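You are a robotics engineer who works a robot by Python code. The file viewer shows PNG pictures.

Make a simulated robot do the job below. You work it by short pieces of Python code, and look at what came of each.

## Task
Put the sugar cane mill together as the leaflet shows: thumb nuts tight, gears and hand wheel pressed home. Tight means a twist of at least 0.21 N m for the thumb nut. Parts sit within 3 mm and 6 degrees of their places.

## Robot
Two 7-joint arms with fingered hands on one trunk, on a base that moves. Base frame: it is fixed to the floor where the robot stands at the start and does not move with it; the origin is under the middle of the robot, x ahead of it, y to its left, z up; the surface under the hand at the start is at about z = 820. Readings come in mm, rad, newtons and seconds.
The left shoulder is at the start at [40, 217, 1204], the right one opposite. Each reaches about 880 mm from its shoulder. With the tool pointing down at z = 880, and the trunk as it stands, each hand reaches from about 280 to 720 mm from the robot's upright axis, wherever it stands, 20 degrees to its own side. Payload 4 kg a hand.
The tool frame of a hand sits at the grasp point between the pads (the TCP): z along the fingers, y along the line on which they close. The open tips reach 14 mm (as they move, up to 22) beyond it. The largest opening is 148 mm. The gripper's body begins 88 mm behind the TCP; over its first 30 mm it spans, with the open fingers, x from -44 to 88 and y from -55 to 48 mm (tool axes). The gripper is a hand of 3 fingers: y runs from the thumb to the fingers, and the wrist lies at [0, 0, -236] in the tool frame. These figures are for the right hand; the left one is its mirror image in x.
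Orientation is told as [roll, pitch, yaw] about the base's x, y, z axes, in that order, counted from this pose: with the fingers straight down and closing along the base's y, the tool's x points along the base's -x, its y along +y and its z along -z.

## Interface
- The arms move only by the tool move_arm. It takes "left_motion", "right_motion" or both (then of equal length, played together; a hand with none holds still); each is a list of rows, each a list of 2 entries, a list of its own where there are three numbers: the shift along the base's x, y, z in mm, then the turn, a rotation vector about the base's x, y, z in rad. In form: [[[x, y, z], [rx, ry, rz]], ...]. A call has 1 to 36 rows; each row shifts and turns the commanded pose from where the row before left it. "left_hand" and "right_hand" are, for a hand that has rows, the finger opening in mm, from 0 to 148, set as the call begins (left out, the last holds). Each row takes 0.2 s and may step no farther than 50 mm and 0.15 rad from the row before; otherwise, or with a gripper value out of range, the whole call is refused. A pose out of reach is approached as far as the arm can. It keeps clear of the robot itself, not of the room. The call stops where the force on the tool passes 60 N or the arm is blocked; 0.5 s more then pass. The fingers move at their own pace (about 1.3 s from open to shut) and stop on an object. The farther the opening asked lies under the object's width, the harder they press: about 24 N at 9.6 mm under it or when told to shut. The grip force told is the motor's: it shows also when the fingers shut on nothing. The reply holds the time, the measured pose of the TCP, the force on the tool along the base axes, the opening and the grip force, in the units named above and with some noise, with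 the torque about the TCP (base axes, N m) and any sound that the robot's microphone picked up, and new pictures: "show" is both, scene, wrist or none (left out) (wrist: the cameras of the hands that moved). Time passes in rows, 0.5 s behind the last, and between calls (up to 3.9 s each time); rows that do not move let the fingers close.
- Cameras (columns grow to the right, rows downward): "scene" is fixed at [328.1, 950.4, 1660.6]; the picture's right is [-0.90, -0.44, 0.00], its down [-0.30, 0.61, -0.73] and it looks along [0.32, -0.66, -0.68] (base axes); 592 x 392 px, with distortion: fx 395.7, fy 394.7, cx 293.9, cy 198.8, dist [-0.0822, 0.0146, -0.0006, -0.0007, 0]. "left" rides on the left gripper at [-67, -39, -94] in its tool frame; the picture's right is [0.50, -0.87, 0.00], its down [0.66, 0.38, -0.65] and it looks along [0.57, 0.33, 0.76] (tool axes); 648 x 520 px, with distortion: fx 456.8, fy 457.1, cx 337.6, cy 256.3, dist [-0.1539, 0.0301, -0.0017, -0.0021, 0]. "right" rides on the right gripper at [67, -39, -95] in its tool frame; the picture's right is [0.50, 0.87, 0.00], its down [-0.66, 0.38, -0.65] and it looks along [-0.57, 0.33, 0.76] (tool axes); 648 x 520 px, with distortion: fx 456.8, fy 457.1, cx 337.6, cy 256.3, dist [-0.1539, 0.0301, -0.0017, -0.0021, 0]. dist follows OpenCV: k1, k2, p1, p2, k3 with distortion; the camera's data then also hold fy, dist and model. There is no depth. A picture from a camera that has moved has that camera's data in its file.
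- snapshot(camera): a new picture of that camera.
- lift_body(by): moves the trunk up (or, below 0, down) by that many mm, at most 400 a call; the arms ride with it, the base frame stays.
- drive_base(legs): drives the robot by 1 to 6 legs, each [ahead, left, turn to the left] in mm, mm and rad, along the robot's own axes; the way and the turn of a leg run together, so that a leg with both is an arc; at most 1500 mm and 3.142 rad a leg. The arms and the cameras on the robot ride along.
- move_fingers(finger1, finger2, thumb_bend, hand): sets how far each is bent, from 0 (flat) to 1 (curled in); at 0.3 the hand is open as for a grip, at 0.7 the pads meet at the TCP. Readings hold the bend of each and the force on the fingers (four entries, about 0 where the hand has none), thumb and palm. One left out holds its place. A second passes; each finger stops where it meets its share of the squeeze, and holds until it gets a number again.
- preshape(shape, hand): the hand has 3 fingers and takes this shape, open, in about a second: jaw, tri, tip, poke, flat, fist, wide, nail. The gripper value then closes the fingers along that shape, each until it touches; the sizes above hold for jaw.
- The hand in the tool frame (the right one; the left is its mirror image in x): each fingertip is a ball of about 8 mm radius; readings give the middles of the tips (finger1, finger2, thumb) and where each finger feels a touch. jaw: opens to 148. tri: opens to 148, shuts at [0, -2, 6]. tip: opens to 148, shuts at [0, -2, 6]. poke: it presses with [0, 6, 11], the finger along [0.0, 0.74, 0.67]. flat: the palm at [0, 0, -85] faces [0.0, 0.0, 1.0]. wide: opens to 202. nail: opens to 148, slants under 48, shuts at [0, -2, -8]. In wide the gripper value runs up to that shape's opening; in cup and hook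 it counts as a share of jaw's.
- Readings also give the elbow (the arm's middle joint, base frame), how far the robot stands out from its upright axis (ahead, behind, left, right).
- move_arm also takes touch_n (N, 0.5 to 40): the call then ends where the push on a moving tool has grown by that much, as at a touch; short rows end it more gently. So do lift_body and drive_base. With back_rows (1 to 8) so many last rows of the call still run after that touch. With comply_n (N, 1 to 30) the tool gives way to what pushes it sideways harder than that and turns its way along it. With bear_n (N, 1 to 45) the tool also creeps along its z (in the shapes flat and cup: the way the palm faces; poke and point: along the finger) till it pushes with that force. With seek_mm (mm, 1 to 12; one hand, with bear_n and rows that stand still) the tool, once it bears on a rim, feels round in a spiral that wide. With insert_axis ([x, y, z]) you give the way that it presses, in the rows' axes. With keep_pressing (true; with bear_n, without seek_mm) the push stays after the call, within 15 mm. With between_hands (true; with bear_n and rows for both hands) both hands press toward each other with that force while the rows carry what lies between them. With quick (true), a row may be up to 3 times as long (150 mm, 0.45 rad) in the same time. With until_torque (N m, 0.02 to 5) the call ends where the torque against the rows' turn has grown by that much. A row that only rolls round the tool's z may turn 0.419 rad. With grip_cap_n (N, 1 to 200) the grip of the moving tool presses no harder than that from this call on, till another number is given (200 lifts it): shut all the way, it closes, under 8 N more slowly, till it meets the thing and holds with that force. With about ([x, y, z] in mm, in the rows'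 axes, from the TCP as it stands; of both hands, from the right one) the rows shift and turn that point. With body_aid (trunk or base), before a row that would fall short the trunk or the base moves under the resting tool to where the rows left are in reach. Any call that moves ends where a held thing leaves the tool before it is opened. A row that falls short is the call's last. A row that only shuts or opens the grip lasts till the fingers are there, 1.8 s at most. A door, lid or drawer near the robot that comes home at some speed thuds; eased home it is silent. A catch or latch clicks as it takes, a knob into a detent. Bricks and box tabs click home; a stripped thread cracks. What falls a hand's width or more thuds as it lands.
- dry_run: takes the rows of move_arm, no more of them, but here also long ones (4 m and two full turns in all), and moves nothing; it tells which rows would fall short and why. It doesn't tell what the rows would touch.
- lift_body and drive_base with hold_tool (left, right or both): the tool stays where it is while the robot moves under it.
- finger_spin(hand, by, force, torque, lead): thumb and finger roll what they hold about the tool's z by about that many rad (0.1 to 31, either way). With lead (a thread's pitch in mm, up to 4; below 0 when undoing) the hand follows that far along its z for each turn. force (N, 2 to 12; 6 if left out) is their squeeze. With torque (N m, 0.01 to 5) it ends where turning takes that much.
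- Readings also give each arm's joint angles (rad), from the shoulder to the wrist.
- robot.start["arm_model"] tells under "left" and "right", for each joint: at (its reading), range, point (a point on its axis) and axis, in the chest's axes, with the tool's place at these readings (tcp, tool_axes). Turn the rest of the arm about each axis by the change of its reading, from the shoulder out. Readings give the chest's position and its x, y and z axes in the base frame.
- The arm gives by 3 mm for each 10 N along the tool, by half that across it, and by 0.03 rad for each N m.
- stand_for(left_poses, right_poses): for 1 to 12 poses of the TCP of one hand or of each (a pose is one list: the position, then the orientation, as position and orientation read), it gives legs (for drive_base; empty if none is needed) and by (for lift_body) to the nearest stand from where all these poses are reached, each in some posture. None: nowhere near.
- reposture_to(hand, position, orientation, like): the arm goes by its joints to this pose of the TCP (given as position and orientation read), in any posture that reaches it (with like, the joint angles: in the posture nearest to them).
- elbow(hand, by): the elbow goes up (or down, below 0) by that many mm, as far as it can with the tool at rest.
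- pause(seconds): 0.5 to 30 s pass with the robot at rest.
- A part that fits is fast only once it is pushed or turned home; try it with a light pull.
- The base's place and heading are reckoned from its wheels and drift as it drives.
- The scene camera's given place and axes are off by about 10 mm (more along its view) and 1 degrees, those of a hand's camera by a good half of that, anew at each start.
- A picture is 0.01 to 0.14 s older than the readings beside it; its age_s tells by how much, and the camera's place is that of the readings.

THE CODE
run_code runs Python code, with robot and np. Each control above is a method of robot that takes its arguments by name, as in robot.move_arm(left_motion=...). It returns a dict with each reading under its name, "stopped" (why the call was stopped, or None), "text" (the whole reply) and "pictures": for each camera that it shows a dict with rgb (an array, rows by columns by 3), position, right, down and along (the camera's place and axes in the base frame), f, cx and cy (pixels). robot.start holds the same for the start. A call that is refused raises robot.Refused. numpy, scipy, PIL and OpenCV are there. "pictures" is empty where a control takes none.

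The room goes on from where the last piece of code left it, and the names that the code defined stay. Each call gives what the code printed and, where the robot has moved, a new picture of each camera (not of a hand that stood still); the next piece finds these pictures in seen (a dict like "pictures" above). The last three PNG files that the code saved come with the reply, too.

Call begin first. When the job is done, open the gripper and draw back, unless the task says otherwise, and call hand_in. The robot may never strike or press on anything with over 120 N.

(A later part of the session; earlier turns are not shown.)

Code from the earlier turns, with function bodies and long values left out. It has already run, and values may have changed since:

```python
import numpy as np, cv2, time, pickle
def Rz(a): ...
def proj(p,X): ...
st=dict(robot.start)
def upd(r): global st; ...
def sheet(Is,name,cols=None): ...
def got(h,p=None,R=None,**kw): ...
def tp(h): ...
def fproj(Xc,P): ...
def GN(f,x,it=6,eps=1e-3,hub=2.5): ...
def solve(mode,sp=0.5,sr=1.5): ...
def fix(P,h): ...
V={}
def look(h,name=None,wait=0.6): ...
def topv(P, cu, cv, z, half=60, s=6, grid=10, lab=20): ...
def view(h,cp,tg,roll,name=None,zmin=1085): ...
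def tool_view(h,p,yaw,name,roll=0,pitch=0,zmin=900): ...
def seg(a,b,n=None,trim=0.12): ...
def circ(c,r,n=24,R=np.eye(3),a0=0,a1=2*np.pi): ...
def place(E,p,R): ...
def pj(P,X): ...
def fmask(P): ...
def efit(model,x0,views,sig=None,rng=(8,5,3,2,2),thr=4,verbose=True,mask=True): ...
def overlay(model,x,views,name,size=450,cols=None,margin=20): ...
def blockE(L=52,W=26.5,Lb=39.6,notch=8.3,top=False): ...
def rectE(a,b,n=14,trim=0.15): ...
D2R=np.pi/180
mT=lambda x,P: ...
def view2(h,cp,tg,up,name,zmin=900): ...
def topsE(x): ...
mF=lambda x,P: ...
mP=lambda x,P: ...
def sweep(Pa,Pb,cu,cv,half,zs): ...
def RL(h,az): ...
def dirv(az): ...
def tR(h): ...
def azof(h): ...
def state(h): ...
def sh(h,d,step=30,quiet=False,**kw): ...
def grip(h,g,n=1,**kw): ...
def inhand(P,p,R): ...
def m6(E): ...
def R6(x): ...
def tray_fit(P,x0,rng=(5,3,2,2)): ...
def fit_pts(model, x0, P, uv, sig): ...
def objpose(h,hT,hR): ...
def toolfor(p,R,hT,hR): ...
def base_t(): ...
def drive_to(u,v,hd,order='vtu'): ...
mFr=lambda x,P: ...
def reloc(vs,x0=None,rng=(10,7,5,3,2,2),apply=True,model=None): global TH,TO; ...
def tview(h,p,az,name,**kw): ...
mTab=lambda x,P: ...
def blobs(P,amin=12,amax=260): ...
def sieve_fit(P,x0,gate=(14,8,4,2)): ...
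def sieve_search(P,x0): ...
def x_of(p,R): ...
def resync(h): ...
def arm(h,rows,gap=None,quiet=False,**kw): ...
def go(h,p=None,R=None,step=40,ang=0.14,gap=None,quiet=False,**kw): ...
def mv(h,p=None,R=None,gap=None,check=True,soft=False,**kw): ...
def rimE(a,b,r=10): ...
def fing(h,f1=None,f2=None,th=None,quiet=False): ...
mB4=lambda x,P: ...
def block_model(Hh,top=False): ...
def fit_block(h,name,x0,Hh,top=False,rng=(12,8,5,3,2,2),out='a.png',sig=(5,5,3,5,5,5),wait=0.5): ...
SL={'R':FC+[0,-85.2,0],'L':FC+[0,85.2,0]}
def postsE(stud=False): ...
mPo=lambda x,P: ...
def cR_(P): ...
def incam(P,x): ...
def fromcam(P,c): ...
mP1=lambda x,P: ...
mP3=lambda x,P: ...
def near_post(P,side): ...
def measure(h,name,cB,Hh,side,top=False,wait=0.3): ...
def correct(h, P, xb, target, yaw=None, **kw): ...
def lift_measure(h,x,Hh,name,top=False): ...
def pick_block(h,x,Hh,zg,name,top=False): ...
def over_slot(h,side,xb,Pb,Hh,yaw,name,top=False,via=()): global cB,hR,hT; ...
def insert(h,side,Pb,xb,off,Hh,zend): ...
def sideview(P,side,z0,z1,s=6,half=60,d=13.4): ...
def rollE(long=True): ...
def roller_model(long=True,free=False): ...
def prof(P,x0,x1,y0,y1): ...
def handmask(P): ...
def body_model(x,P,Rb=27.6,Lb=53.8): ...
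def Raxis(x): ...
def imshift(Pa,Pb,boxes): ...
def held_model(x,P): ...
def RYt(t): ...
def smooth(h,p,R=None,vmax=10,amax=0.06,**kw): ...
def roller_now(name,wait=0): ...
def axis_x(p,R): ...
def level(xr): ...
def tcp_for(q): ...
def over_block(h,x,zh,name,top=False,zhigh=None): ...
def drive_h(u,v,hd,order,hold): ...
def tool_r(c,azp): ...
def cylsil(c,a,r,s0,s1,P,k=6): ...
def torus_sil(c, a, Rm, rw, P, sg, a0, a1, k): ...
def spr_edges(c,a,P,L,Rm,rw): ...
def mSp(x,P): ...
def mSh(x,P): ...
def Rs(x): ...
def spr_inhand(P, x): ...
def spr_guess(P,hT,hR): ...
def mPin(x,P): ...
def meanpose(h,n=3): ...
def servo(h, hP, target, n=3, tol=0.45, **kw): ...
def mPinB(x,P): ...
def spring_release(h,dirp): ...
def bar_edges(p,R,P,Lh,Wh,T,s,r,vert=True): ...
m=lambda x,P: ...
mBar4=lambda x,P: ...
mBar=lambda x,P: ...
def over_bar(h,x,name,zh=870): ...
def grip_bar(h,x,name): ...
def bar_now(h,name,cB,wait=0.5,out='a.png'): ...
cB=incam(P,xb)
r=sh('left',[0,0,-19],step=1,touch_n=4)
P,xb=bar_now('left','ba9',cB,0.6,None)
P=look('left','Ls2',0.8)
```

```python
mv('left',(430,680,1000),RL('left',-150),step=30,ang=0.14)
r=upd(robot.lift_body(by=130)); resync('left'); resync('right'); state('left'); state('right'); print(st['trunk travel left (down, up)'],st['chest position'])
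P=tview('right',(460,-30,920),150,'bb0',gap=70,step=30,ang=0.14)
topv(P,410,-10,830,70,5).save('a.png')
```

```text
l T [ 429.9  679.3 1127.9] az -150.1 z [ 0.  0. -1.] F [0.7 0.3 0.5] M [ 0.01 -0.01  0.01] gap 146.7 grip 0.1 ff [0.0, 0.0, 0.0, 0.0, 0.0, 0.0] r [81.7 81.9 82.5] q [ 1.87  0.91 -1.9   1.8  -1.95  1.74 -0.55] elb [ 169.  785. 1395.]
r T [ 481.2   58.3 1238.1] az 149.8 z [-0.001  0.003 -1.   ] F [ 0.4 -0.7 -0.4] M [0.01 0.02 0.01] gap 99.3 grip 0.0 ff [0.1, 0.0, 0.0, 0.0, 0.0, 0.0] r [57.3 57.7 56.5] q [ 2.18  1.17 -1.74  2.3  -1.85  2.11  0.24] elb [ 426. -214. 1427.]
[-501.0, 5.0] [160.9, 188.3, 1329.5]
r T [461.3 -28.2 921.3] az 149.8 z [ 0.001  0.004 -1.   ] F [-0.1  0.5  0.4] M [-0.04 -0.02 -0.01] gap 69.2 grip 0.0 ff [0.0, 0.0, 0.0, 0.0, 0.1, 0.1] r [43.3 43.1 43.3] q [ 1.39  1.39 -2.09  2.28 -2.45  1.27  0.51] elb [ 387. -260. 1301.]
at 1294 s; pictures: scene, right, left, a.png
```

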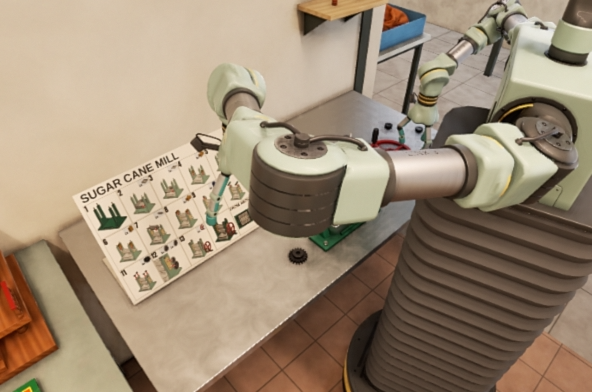

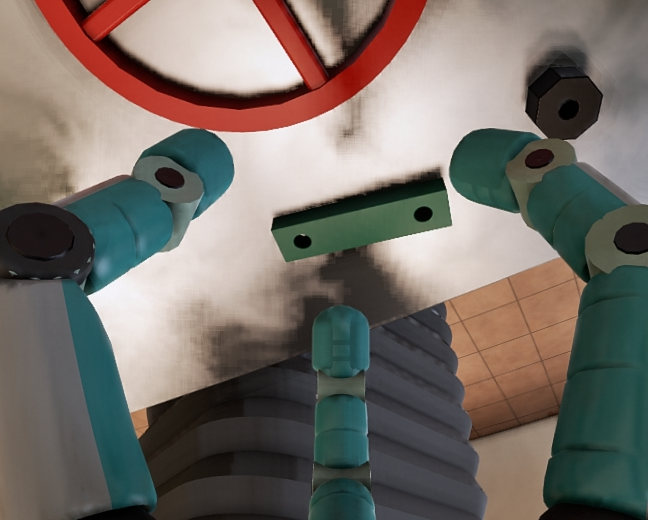

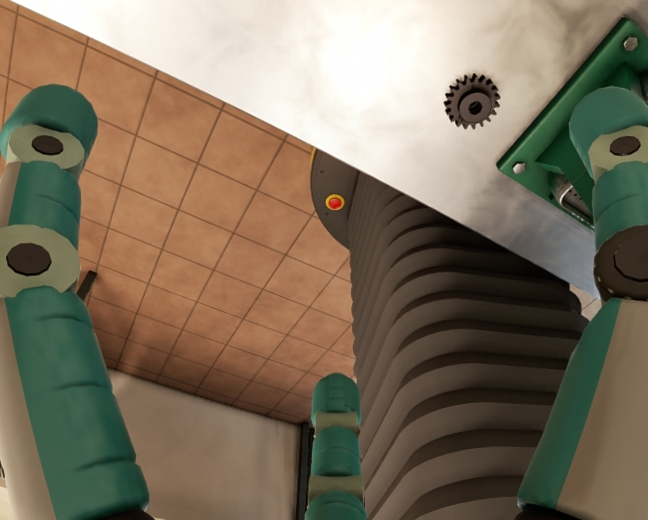

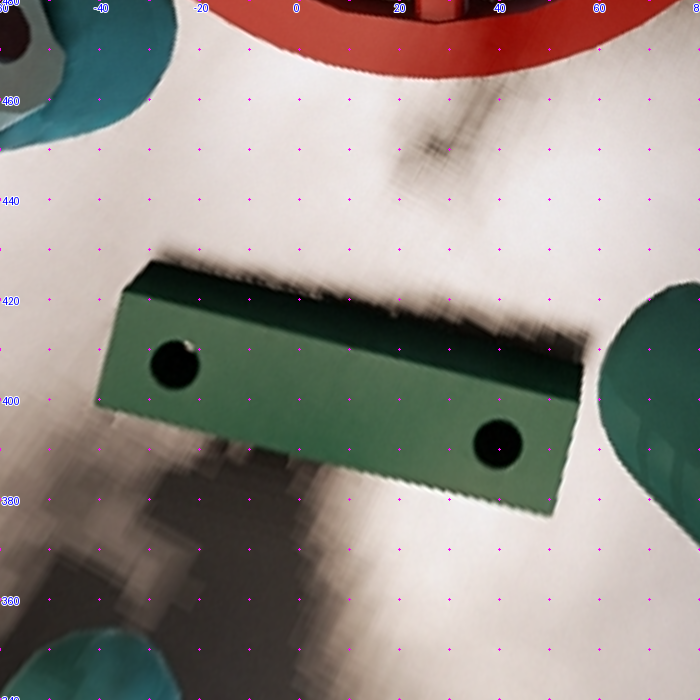

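```python
x=efit(mBar4,[399,-7.5,831,256],[P],sig=[5,5,1,5],rng=(10,6,4,3,2))
mv('right',(440,-20,900),RL('right',220),step=20,ang=0.14)
x=over_bar('right',x,'bb1'); print(x)
```

```text
fit [400.01  -7.79 831.38 256.28] n [80] med 0.12 sd [0.17 0.08 0.23 0.1 ]
r T [413.   -9.4 872.7] az -74.0 z [-0.007 -0.001 -1.   ] F [ 0.6  0.  -0.1] M [-0.03 -0.   -0.02] gap 42.0 grip 0.1 ff [0.0, 0.0, 0.0, 0.0, 0.0, 0.1] r [19.6 18.7 45.2] q [ 1.21  1.26 -2.16  2.31 -2.7   1.2  -1.57] elb [ 410. -237. 1275.]
fit [400.34  -5.29 834.88 256.15] n [69] med 0.26 sd [0.03 0.08 0.13 0.06]
[400.343  -5.293 834.879 256.151]
at 1300 s; pictures: scene, right, a.png
```

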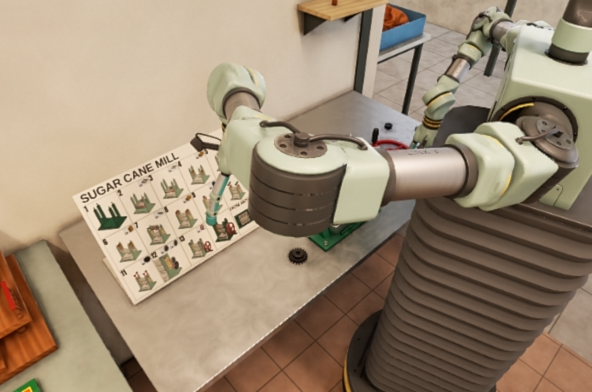

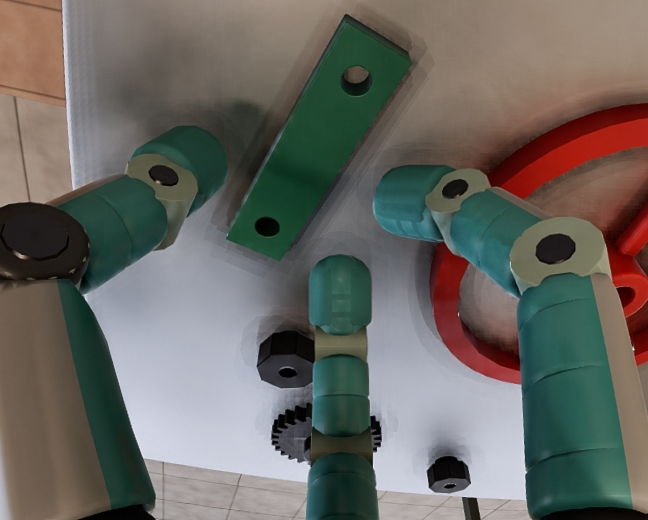

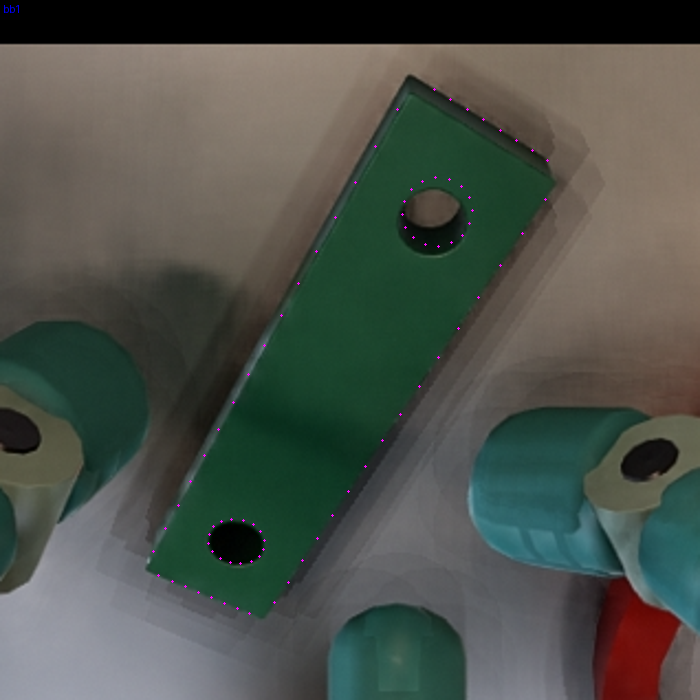

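```python
P=V['bb1']; x=efit(mBar4,[400.5,-8.5,831,256.2],[P],sig=[3,3,0.2,2],rng=(4,3,2,2)); overlay(mBar4,x,[P],'c.png',600,margin=30)
xa,Pa=grip_bar('right',x,'bb2'); cB=incam(Pa,xa)
sh('right',[0,0,14],step=3)
P,xb=bar_now('right','bb3',cB,0.5,None); cB=incam(P,xb)
P,xb=bar_now('right','bb4',cB,4); cB=incam(P,xb); print(st['right_touch'])
```

```text
fit [400.34  -8.05 831.63 256.15] n [80] med 0.26 sd [0.03 0.06 0.11 0.06]
STOP stopped in row 10 (right hand): the force on the tool changed by as much as was asked; the commanded pose now lies on th
r T [413.  -11.5 834.1] az -74.1 z [ 0.003  0.    -1.   ] F [-0.3 -0.4  0.7] M [-0.02  0.    0.  ] gap 41.8 grip 0.0 ff [0.1, 0.2, 0.0, 0.1, 0.1, 0.1] r [18.6 19.6 45.2] q [ 1.11  1.21 -2.15  2.21 -2.76  1.12 -1.49] elb [ 419. -224. 1253.]
r T [410.1  -7.9 836.6] az -74.2 z [ 0.001  0.002 -1.   ] F [-2.   1.2  4.3] M [-0.01 -0.07  0.  ] gap 22.6 grip 21.7 ff [10.1, 10.3, 0.0, 0.1, 22.4, 0.0] r [22.8 22.6 19.2] q [ 1.11  1.21 -2.15  2.22 -2.77  1.13 -1.49] elb [ 418. -224. 1250.]
   bend [0.62, 0.62, 0.66] tips [[16.4, 15.8, 7.2], [-15.6, 16.3, 6.8], [-0.3, -19.2, 8.2]] [[16.9, 10.7, 7.4], [-16.2, 9.4, 7.1], [-0.5, -13.6, 7.7]]
r T [410.4  -8.1 836.6] az -74.1 z [ 0.002 -0.    -1.   ] F [-0.7 -0.1  4.2] M [-0.01 -0.05  0.03] gap 22.3 grip 23.1 ff [11.1, 11.1, 0.1, 0.0, 23.7, 0.0] r [22.8 21.5 19.2] q [ 1.11  1.21 -2.15  2.22 -2.77  1.13 -1.49] elb [ 418. -224. 1250.]
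fit [408.46  -8.9  832.1  256.97   0.93   1.96] n [69] med 0.24 sd [0.07 0.14 0.26 0.1  0.26 0.38]
r T [411.2 -10.  849. ] az -74.1 z [ 0.002 -0.    -1.   ] F [-0.6  0.6 -1.4] M [ 0.01  0.01 -0.03] gap 22.9 grip 22.5 ff [11.3, 11.4, 0.0, 0.1, 22.6, 0.0] r [22.8 22.  19.2] q [ 1.13  1.23 -2.15  2.26 -2.76  1.16 -1.51] elb [ 412. -232. 1262.]
    {'right_touch': [[16.4, 9.6, 7.4], [-15.6, 9.7, 7.0], [0.1, -13.7, 8.0]], 'stops so far': 1}
fit [ 409.49   -9.97  844.05 -103.19    1.57    4.85] n [72] med 0.28 sd [0.08 0.16 0.3  0.12 0.29 0.39]
  in tool [-0.18 -1.54  5.24] [[16.4, 15.8, 7.2], [-15.3, 15.8, 6.5], [-0.3, -19.2, 8.2]] [11.3, 11.4, 0.0, 0.0, 22.6, 0.0]
fit [ 409.45   -9.94  844.03 -103.18    1.66    4.99] n [71] med 0.27 sd [0.08 0.16 0.3  0.12 0.29 0.39]
  in tool [-0.16 -1.58  5.17] [[16.4, 15.8, 7.2], [-15.3, 15.8, 6.5], [-0.3, -19.2, 8.2]] [11.4, 11.4, 0.1, 0.0, 22.5, 0.1]
[[17.4, 10.0, 7.3], [-15.9, 10.2, 7.4], [0.7, -13.9, 7.9]]
at 1313 s; pictures: scene, right, c.png, b.png, a.png
```

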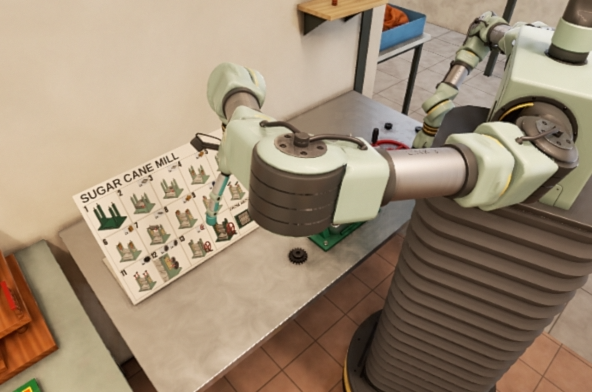

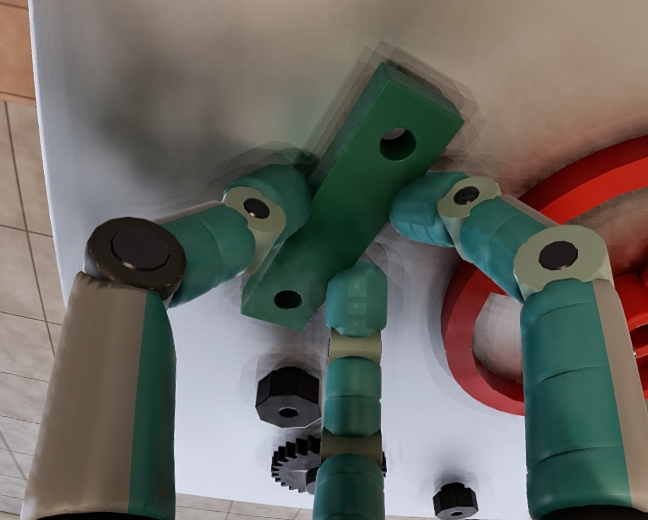

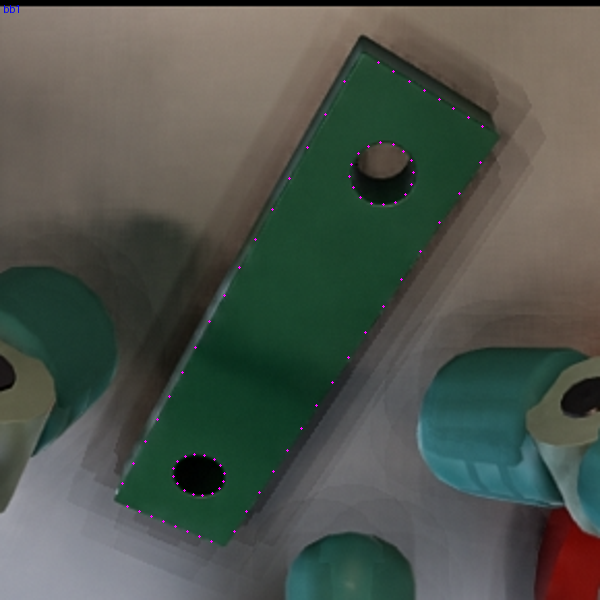

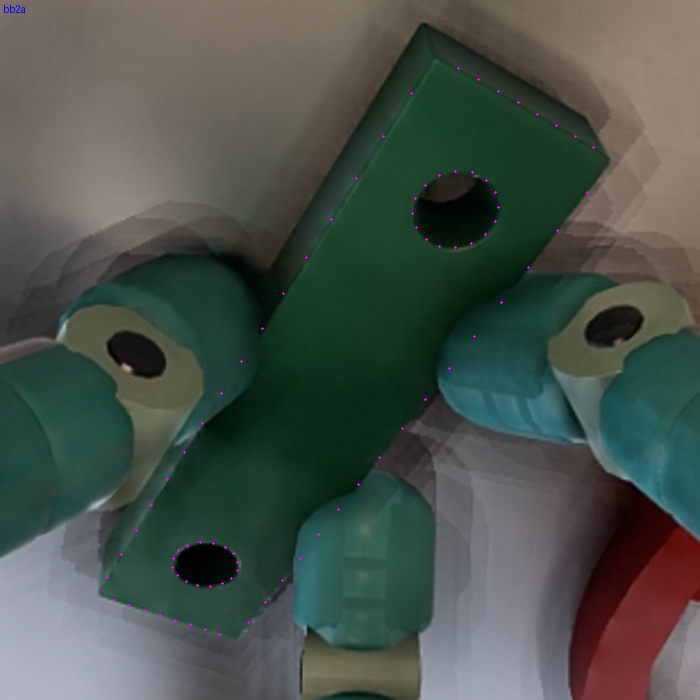

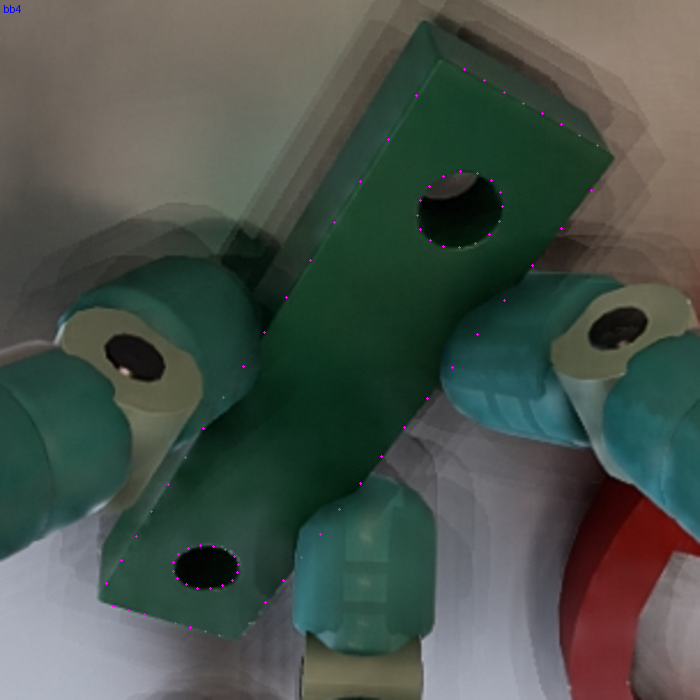

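```python
hT,hR=inhand(P,xb[:3],R6(xb))
smooth('right',(450,30,910),vmax=15)
p,R=toolfor(np.array([500,110,1000]),Rz(220*D2R),hT,hR); smooth('right',p,R,vmax=22,amax=0.1)
p,R=toolfor(np.array([490,160,1085]),Rz(190*D2R),hT,hR); smooth('right',p,R,vmax=22,amax=0.1)
p,R=toolfor(SL['R']+[0,-26,1078],Rz(180*D2R),hT,hR); smooth('right',p,R,vmax=15,amax=0.1); state('right')
P,xb=bar_now('right','bb5',cB,0.6,'b.png'); cB=incam(P,xb)
def mStud(x,P): return circ(np.array(x[:3]),2.85,16)
xst=efit(mStud,SL['R']+[33,0,1056.5],[P],sig=(2,2,0.1),rng=(8,5,3,2,2),mask=False)
sheet([topv(P,513,261,1056.5,14,20,grid=2,lab=4)]+overlay(mStud,xst,[P],None,560,margin=30),'a.png')
```

```text
r T [ 480.1  235.2 1082.8] az -150.9 z [-0.005 -0.09  -0.996] F [-0.3 -0.  -2.1] M [-0.02  0.    0.03] gap 22.8 grip 22.8 ff [11.4, 11.5, 0.1, 0.0, 22.8, 0.0] r [22.8 22.  18. ] q [ 1.53  0.6  -1.58  2.17 -2.26  2.02 -0.3 ] elb [ 544.  -19. 1323.]
fit [ 479.95  235.62 1076.93 -179.96   -0.19    0.24] n [76] med 0.24 sd [0.14 0.15 0.29 0.13 0.4  0.24]
  in tool [-0.04 -0.69  6.13] [[16.4, 15.8, 7.2], [-15.3, 15.8, 6.5], [0.4, -18.0, 7.9]] [11.4, 11.6, 0.1, 0.0, 22.9, 0.0]
fit [ 512.36  260.71 1056.51] n [15] med 0.43 sd [0.07 0.07 0.1 ]
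at 1323 s; pictures: scene, right, b.png, a.png
```

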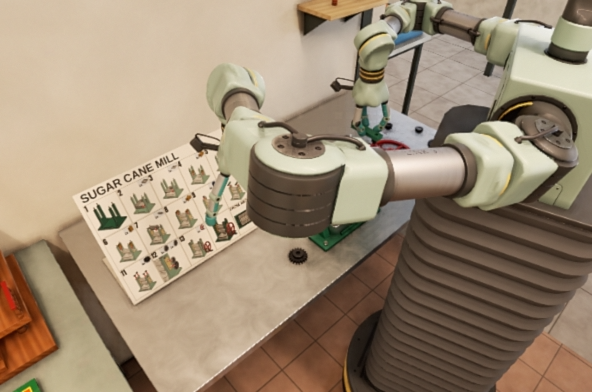

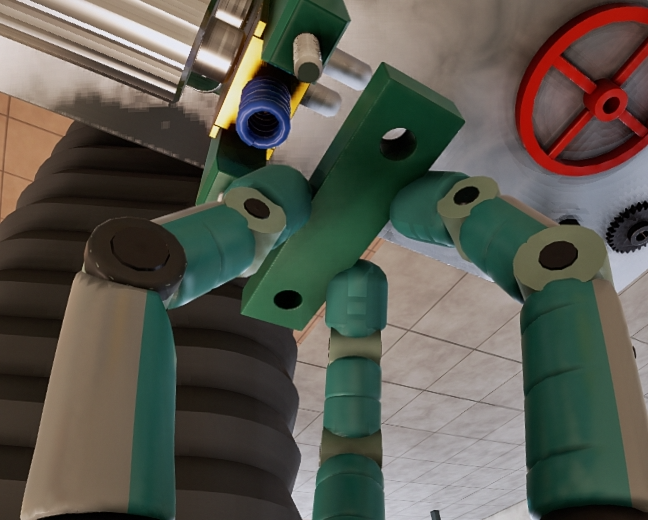

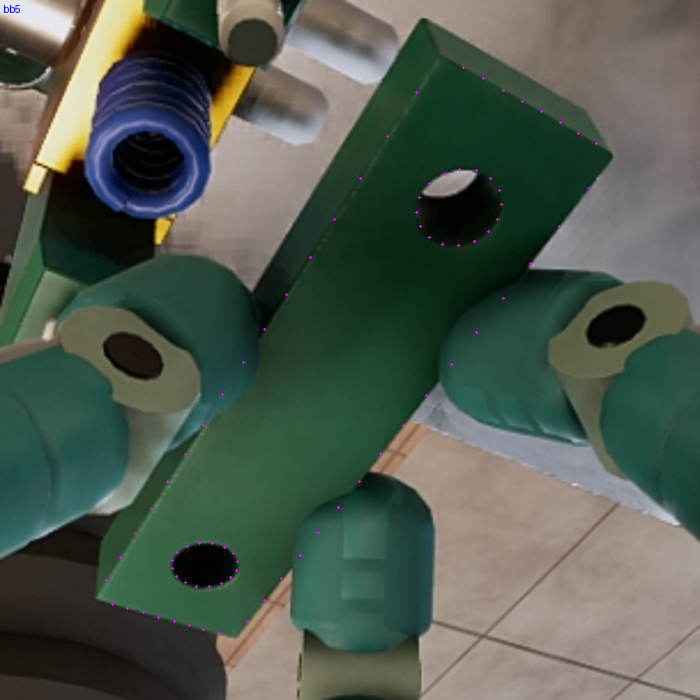

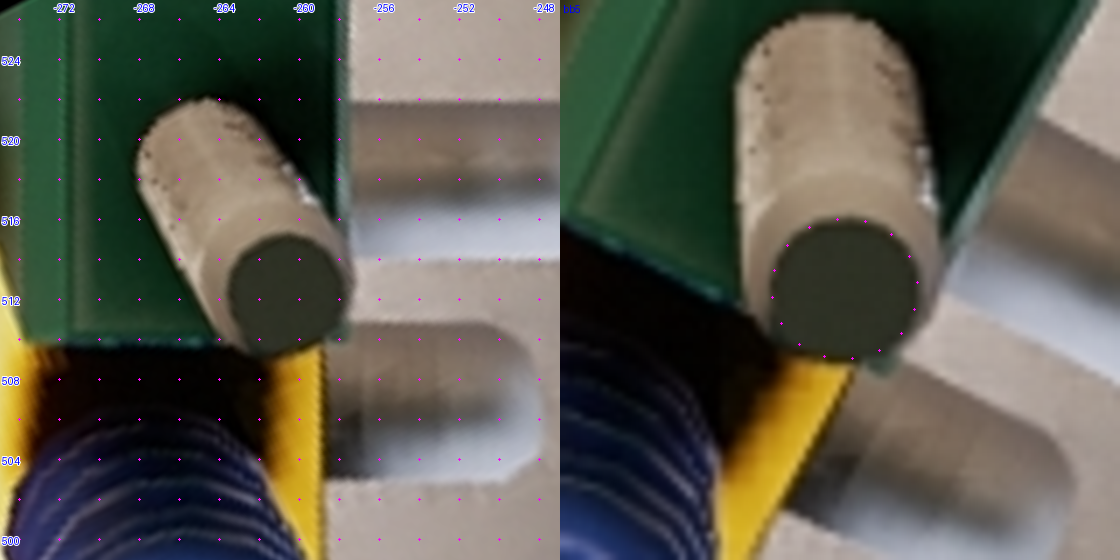

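```python
hT,hR=inhand(P,xb[:3],R6(xb)); tg=np.r_[xst[0]-33,xst[1]]
r=correct('right',P,xb,[*tg,1074],yaw=-180,step=6,k=1.0)
P,xb=bar_now('right','bb6',cB,0.6,None)
sh('right',[0.7*(tg[0]-xb[0]),0.7*(tg[1]-xb[1]),-3],step=1.5,quiet=True)
r=sh('right',[0,0,-12],step=0.8,touch_n=2.5); print(r['stopped'])
P,xb=bar_now('right','bb7',cB,0.6,'a.png')
```

```text
fit [ 480.06  259.57 1075.81  180.2    -0.18   -0.18] n [75] med 0.24 sd [0.13 0.13 0.27 0.12 0.4  0.22]
  in tool [-0.13 -1.36  5.29] [[16.4, 15.8, 7.2], [-15.3, 15.8, 6.5], [0.4, -18.0, 7.9]] [11.4, 11.5, 0.0, 0.0, 23.0, 0.0]
r T [ 480.   260.9 1063.5] az -151.0 z [-0.004 -0.091 -0.996] F [-0.1 -0.9 -2. ] M [ 0.03 -0.03 -0.03] gap 22.8 grip 23.5 ff [11.3, 11.7, 0.0, 0.0, 23.1, 0.0] r [22.8 22.  18. ] q [ 1.5   0.52 -1.6   2.11 -2.28  1.99 -0.27] elb [ 546.    8. 1312.]
    {'right_touch': [[17.0, 10.0, 7.3], [-15.7, 10.1, 6.9], [-0.5, -14.1, 8.5]], 'stops so far': 1}
None
fit [ 480.01  261.16 1058.95  180.3     0.03   -0.37] n [76] med 0.24 sd [0.13 0.13 0.28 0.12 0.4  0.22]
  in tool [-0.06 -0.75  4.4 ] [[16.4, 15.8, 7.2], [-15.3, 15.8, 6.5], [0.4, -18.0, 7.9]] [11.3, 11.6, 0.1, 0.1, 23.1, 0.1]
at 1331 s; pictures: scene, right, a.png
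```

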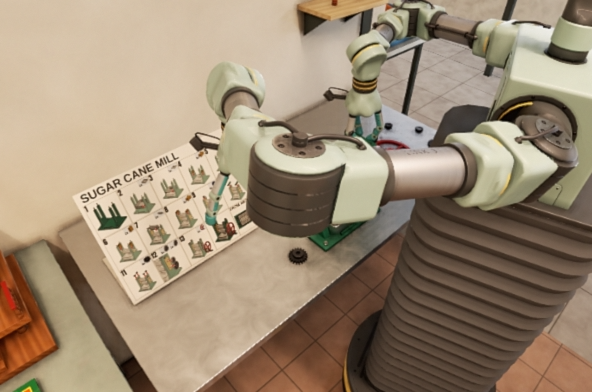

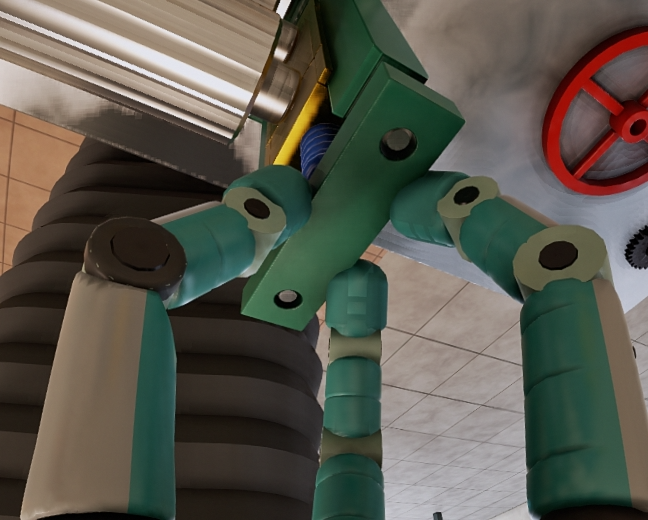

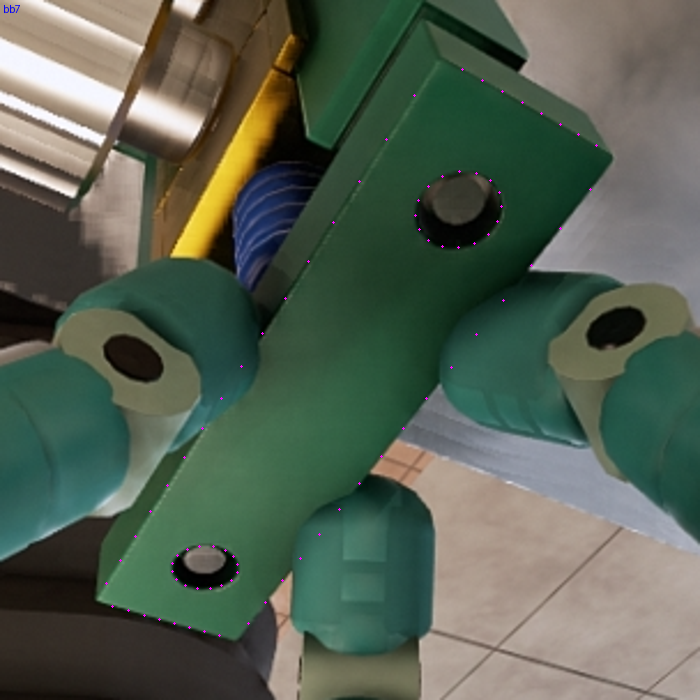

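```python
r=sh('right',[0,0,-17],step=1,touch_n=4); print(r['stopped'])
P,xb=bar_now('right','bb8',cB,0.6,None)
if xb[2]<1049:
    fing('right',0.60,0.60,0.60); fing('right',0.52,0.52,0.50)
    sh('right',[0,0,45],step=6,touch_n=4)
    P=look('right','bb9',0.5); x=efit(mBar,[*tg,1046,180,0,0],[P],sig=(3,3,2,2,2,2),rng=(6,4,3,2,2)); overlay(mBar,x,[P],'a.png',700,margin=30)
```

```text
r T [ 480.6  259.2 1053.9] az -151.0 z [-0.004 -0.092 -0.996] F [-0.5 -0.5 -2. ] M [-0.01  0.01 -0.01] gap 22.8 grip 23.4 ff [11.6, 11.7, 0.1, 0.0, 23.4, 0.0] r [23.  22.  17.9] q [ 1.48  0.52 -1.62  2.1  -2.3   1.97 -0.27] elb [ 547.    7. 1305.]
    {'right_touch': [[16.4, 9.5, 6.8], [-16.0, 11.6, 6.9], [0.2, -13.2, 8.0]], 'stops so far': 1, 'stopped in row 17 (right hand)': "the force on the tool changed by as much as was asked; the commanded pose now lies on the row's line, as far along as the tool got"}
stopped in row 17 (right hand): the force on the tool changed by as much as was asked; the commanded pose now lies on the row's line, as far along as the tool got
fit [ 479.05  260.22 1048.53  180.2     0.06    0.02] n [69] med 0.23 sd [0.14 0.14 0.29 0.12 0.4  0.24]
  in tool [-0.24 -0.69  5.73] [[17.0, 15.5, 8.6], [-15.3, 15.8, 6.5], [0.3, -17.9, 7.1]] [11.6, 11.7, 0.1, 0.0, 23.4, 0.0]
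r T [ 479.9  258.6 1055.4] az -151.0 z [-0.004 -0.092 -0.996] F [-0.2 -4.4  1. ] M [-0.03 -0.01  0.02] gap 31.0 grip 1.4 ff [1.8, 2.2, 0.0, 0.0, 0.0, 0.1] r [26.  26.3 27. ] q [ 1.48  0.52 -1.62  2.11 -2.3   1.98 -0.27] elb [ 544.    8. 1307.]
   bend [0.6, 0.6, 0.6] tips [[23.0, 12.1, 5.3], [-22.9, 12.9, 5.7], [-0.3, -27.0, 5.9]] [[23.0, 7.0, 9.0], [-22.8, 7.0, 9.0], None]
r T [ 479.3  260.7 1053.8] az -151.0 z [-0.006 -0.09  -0.996] F [ 0.1 -0.4 -0.8] M [-0.01  0.01  0.02] gap 59.1 grip 0.1 ff [0.0, 0.0, 0.0, 0.1, 0.0, 0.0] r [41.5 41.4 44.4] q [ 1.48  0.52 -1.62  2.11 -2.3   1.97 -0.27] elb [ 546.    8. 1306.]
   bend [0.52, 0.52, 0.5] tips [[36.4, 20.0, 4.9], [-35.7, 20.9, 6.2], [0.4, -44.4, 5.7]] None
r T [ 479.5  259.7 1098.9] az -151.0 z [-0.006 -0.09  -0.996] F [-0.1 -0.1  0.6] M [-0.02  0.01  0.  ] gap 59.1 grip 0.1 ff [0.0, 0.1, 0.1, 0.0, 0.0, 0.0] r [40.1 41.4 44.4] q [ 1.57  0.52 -1.57  2.12 -2.22  2.03 -0.29] elb [ 547.    7. 1336.]
    {'stops so far': 1}
fit [ 479.62  262.18 1047.01  180.12    0.61   -0.55] n [72] med 0.23 sd [0.16 0.16 0.49 0.14 0.61 0.38]
at 1341 s; pictures: scene, right, a.png
```

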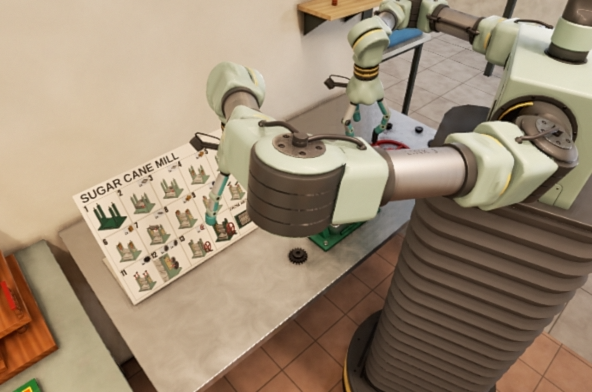

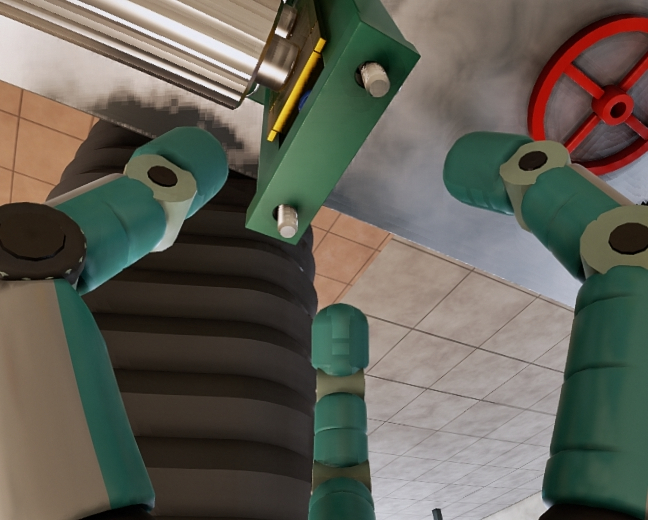

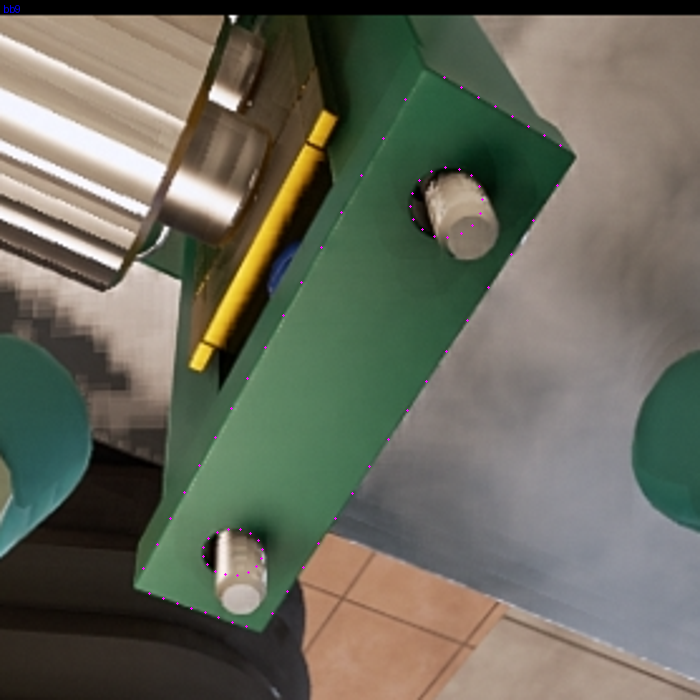

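```python
RN=15.7
def nut_edges(p,R,P,hole=True,side=True):
    E=[]; c=(P['position']-p)@R
    for k in range(8):
        a=RN*dirv(45*k); b=RN*dirv(45*k+45); E.append(seg(a,b,4,0.15))
        n=dirv(45*k+22.5)
        if side and (c-a)@n>12: E.append(seg(a+[0,0,-13.7],b+[0,0,-13.7],4,0.15))
    if hole: E.append(circ([0,0,0],4.5,16))
    return place(np.vstack(E),p,R)
mNut4=lambda x,P: nut_edges(np.array(x[:3]),Rz(x[3]*D2R),P)
mNut=lambda x,P: nut_edges(np.array(x[:3]),R6(x),P)
def dark_blob(P,c,z,half=40):
    I=np.array(topv(P,c[0],c[1],z,half,4,grid=0)).astype(float); g=I.max(2); m=((g<70)&(g>2)).astype(np.uint8)
    n,lab,stt,cen=cv2.connectedComponentsWithStats(m); 
    k=1+np.argmax(stt[1:,4]); x,y=cen[k]; return np.array([c[0]+half-(y+.5)/4,c[1]+half-(x+.5)/4]),stt[k,4]/16
def fit_nut(P,c,z=840.,sz=0.3):
    best=None
    for a in (0,11,22,33):
        x=efit(mNut4,[c[0],c[1],z,a],[P],sig=(3,3,sz,8),rng=(8,5,3,2,2),verbose=False)
        E=mNut4(x,P); g=cv2.GaussianBlur(cv2.cvtColor(P['rgb'],cv2.COLOR_RGB2GRAY).astype(np.float32),(0,0),0.8); G=np.log1p(np.hypot(cv2.Sobel(g,cv2.CV_32F,1,0),cv2.Sobel(g,cv2.CV_32F,0,1)))
        uv=proj(P,E[:,:3]).astype(np.float32); s=cv2.remap(G,uv[None,:,0],uv[None,:,1],cv2.INTER_LINEAR).mean()
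        if best is None or s>best[0]: best=(s,x)
    print('nut',best[1].round(2),round(float(best[0]),2)); return best[1]
def over_nut(c,az,name,h='right',zhigh=960):
    mv(h,(c[0],c[1],zhigh),RL(h,az),gap=56,step=35,ang=0.14)
    mv(h,(c[0],c[1],882),step=20); P=look(h,name,0.6); state(h)
    b,A=dark_blob(P,c,833); print(b,A)
    x=fit_nut(P,b); overlay(mNut4,x,[P],'a.png',600,margin=40); return x
mv('right',(520,130,1110),RL('right',160),step=35,ang=0.14)
xn=over_nut((708,28),130,'n1a')
```

```text
r T [707.   29.2 883.7] az 129.8 z [ 0.003 -0.    -1.   ] F [ 0.1  0.  -0.1] M [-0.01 -0.   -0.02] gap 54.8 grip 0.0 ff [0.0, 0.0, 0.0, 0.0, 0.0, 0.0] r [35.9 35.7 36. ] q [ 1.07  0.88 -1.39  1.25 -2.26  1.51  0.12] elb [ 485. -129. 1211.]
[719.544  19.395] 394.25
nut [720.22  18.69 839.74  31.68] 3.19
at 1348 s; pictures: scene, right, a.png
```

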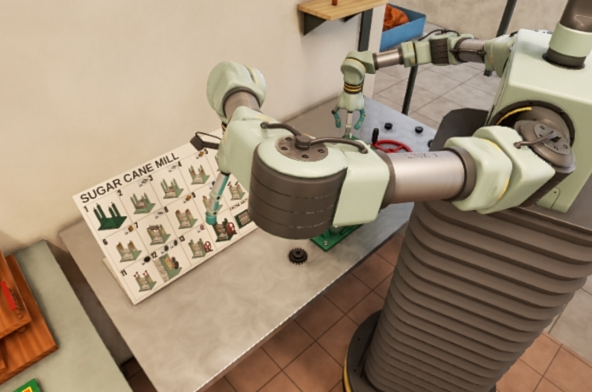

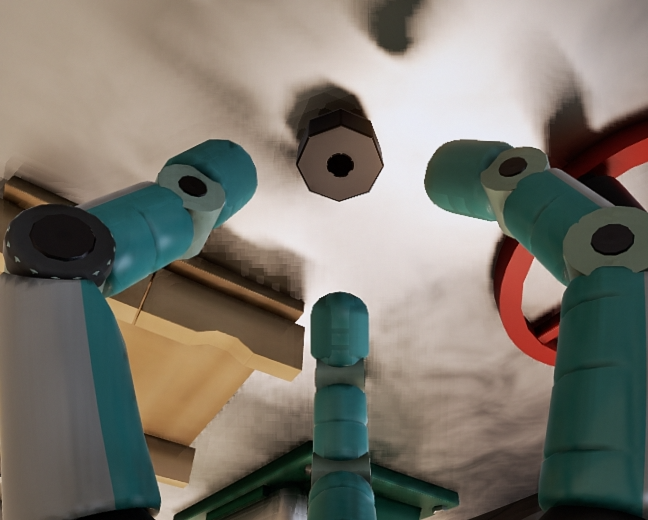

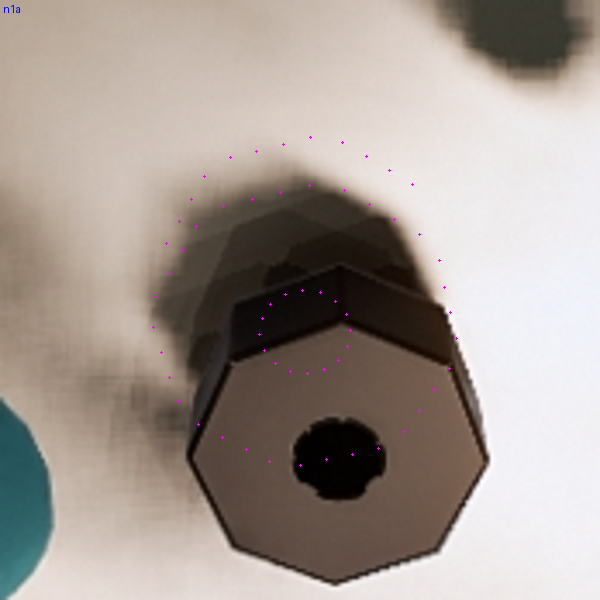

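```python
def gsearch(P,Efun,angs,ex,ey,half=14,step=1.0):
    g=np.log(cv2.GaussianBlur(cv2.cvtColor(P['rgb'],cv2.COLOR_RGB2GRAY).astype(np.float32),(0,0),0.9)+12)
    gx=cv2.Sobel(g,cv2.CV_32F,1,0); gy=cv2.Sobel(g,cv2.CV_32F,0,1)
    d=np.arange(-half,half+.01,step); A,B=np.meshgrid(d,d); D=A.reshape(-1,1)*np.array(ex)+B.reshape(-1,1)*np.array(ey); best=None
    for a in angs:
        E=Efun(a); t=proj(P,E[:,:3]+0.3*E[:,3:])-proj(P,E[:,:3]); t/=np.linalg.norm(t,axis=1)[:,None]
        uv=proj(P,(D[:,None,:]+E[None,:,:3]).reshape(-1,3)).reshape(len(D),len(E),2).astype(np.float32)
        s=np.abs(-cv2.remap(gx,uv[...,0],uv[...,1],cv2.INTER_LINEAR)*t[:,1]+cv2.remap(gy,uv[...,0],uv[...,1],cv2.INTER_LINEAR)*t[:,0])
        s=np.sqrt(np.minimum(s,1.5)).mean(1); k=s.argmax()
        if best is None or s[k]>best[0]: best=(float(s[k]),D[k],a)
    return best
def fit_nut(P,c,z=840.,sz=0.3,half=14,step=0.7):
    s,d,a=gsearch(P,lambda a:mNut4([c[0],c[1],z,a],P),np.arange(0,45,4.5),[1,0,0],[0,1,0],half,step)
    x=efit(mNut4,[c[0]+d[0],c[1]+d[1],z,a],[P],sig=(2,2,sz,4),rng=(3,2,2),verbose=False,mask=False); print('nut',x.round(2),round(s,2)); return x
def over_nut(c,az,name,h='right',zhigh=960):
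    mv(h,(c[0],c[1],zhigh),RL(h,az),gap=56,step=35,ang=0.14)
    mv(h,(c[0],c[1],882),step=20); P=look(h,name,0.6); state(h)
    x=fit_nut(P,c); overlay(mNut4,x,[P],'a.png',600,margin=40); return x
P=V['n1a']; xn=fit_nut(P,(708,28)); overlay(mNut4,xn,[P],'a.png',600,margin=40)
```

```text
nut [708.39  27.53 840.15  39.13] 1.14
at 1348 s; pictures: a.png
```

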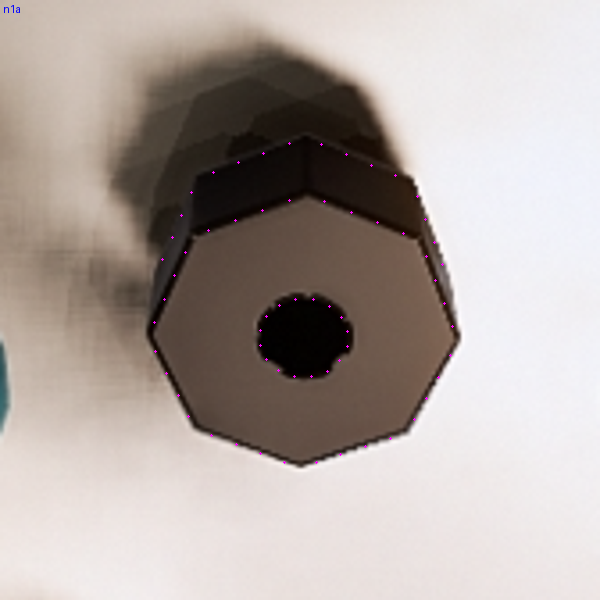

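```python
def pick_nut(xn,az0,name,h='right',cap=12):
    fl=xn[3]+22.5+120; az=fl+45*np.round((az0-fl)/45)
    mv(h,(xn[0],xn[1],858),RL(h,az),gap=48,step=10,ang=0.12)
    r=mv(h,(xn[0],xn[1],839),step=3,touch_n=3,soft=True)
    if r['stopped']: state(h); raise RuntimeError('touch')
    grip(h,0,4,grip_cap_n=cap)
    sh(h,[0,0,20],step=5,quiet=True); P=look(h,name,0.5); state(h)
    c=P['tp']+P['tR']@np.array([0,0,-1.0])
    s,d,a=gsearch(P,lambda a:mNut4([*c,a],P),xn[3]+np.arange(-9,10,3),[1,0,0],[0,1,0],4,0.5)
    x=efit(mNut,[*(c+d),a,0,0],[P],sig=(2,2,1,4,3,3),rng=(4,3,2,2),mask=True); overlay(mNut,x,[P],'a.png',600,margin=40)
    print('  in tool',inhand(P,x[:3],R6(x))[0].round(2),st[h+'_fingertips'],st[h+'_finger forces']); return P,x
P,xh=pick_nut(xn,130,'n1b')
```

```text
r T [707.7  28.5 839.3] az 136.5 z [ 0.001  0.001 -1.   ] F [ 0.6 -0.2  0.2] M [-0.01  0.01  0.  ] gap 26.2 grip 12.2 ff [10.5, 10.0, 0.0, 0.0, 11.3, 0.0] r [19.5 20.1 20.5] q [ 1.01  0.82 -1.39  1.13 -2.22  1.41 -0.02] elb [ 484. -106. 1187.]
    {'left_mean force': [0.05, 0.22, 0.01], 'right_mean force': [-0.15, 0.08, 0.18], 'right_touch': [[13.0, 5.5, 6.3], [-14.0, 7.6, 4.2], [0.2, -15.7, 5.2]], 'stops so far': 1}
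r T [709.1  26.9 859.4] az 136.5 z [ 0.001  0.001 -1.   ] F [ 0.4 -0.4 -0.5] M [ 0.02 -0.   -0.01] gap 26.2 grip 11.9 ff [10.4, 10.0, 0.0, 0.0, 11.4, 0.1] r [19.5 21.3 20.5] q [ 1.04  0.84 -1.4   1.18 -2.23  1.45 -0.01] elb [ 487. -119. 1201.]
fit [710.24  27.77 861.85  39.94  -1.32  -0.61] n [46] med 0.3 sd [0.13 0.12 0.23 0.65 0.4  0.42]
  in tool [-0.54 -1.3  -2.44] [[16.8, 9.9, 6.1], [-18.4, 10.8, 4.8], [0.6, -20.5, 6.1]] [10.4, 10.0, 0.0, 0.0, 11.4, 0.1]
at 1354 s; pictures: scene, right, a.png
```

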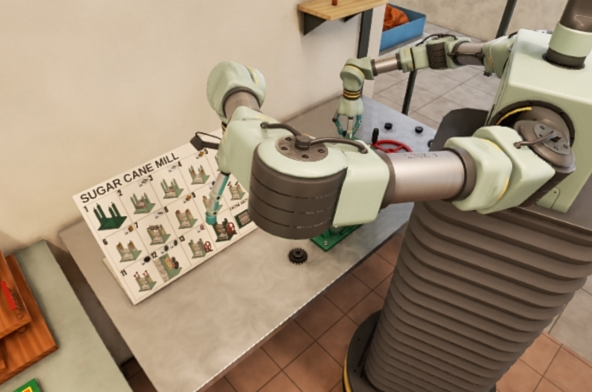

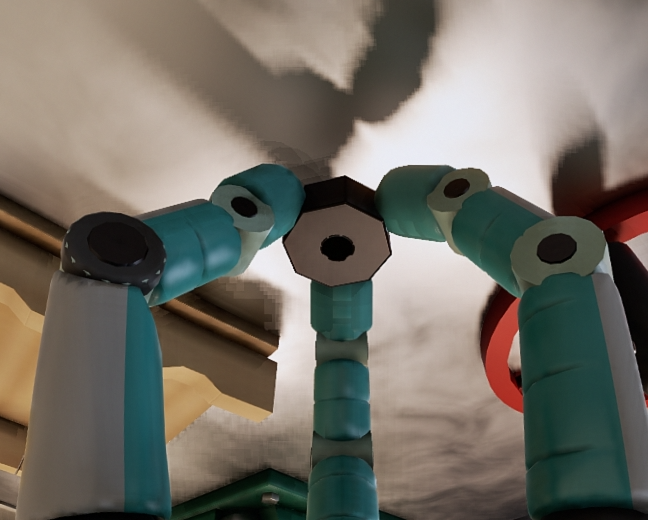

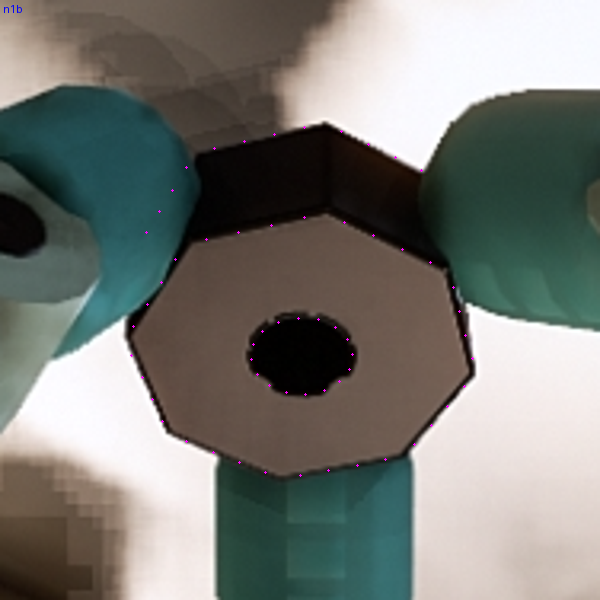

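```python
STUD={'RR':SL['R']+[33,0,1056.5],'RF':SL['R']+[-33,0,1056.5],'LR':SL['L']+[33,0,1056.5],'LF':SL['L']+[-33,0,1056.5]}
def nut_to_stud(P,xh,key,az,name,h='right',via=()):
    global cN
    cN=incam(P,xh)
    for q,a in via: mv(h,q,RL(h,a),step=35,ang=0.14)
    mv(h,STUD[key]+[0,0,56],RL(h,az),step=30,ang=0.14); state(h)
    P=look(h,name,0.6)
    x=efit(mNut,fromcam(P,cN),[P],sig=(1,1,0.5,2,2,2),rng=(3,2,2),verbose=False)
    s,d,a=gsearch(P,lambda a:mStud(STUD[key],P),[0],[1,0,0],[0,1,0],3.5,0.25)
    xs=efit(mStud,STUD[key]+d,[P],sig=(2,2,0.1),rng=(3,2,2),mask=False,verbose=False)
    print('nut',x.round(2),'tcp',P['tp'].round(2),'stud',xs.round(2),round(s,2))
    sheet(overlay(mNut,x,[P],None,550,margin=50)+overlay(mStud,xs,[P],None,550,margin=25),'a.png'); return P,x,xs
P,xh,xst=nut_to_stud(P,xh,'RR',340,'n1c',via=[((680,60,1000),140),((590,190,1115),240)])
```

```text
r T [ 513.   261.4 1112.9] az -19.9 z [-0.007  0.003 -1.   ] F [-0.2 -0.6  0.2] M [-0.    0.03  0.  ] gap 27.2 grip 12.3 ff [9.8, 9.8, 0.1, 0.0, 12.9, 0.0] r [19.5 20.9 21.3] q [ 1.78  0.58 -1.77  2.05 -1.97  1.7  -2.57] elb [ 541.  -14. 1393.]
nut [ 511.33  259.61 1114.75 -117.19   -0.64   -0.2 ] tcp [ 512.59  261.43 1112.  ] stud [ 513.39  260.8  1056.51] 0.83
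at 1363 s; pictures: scene, right, a.png
```

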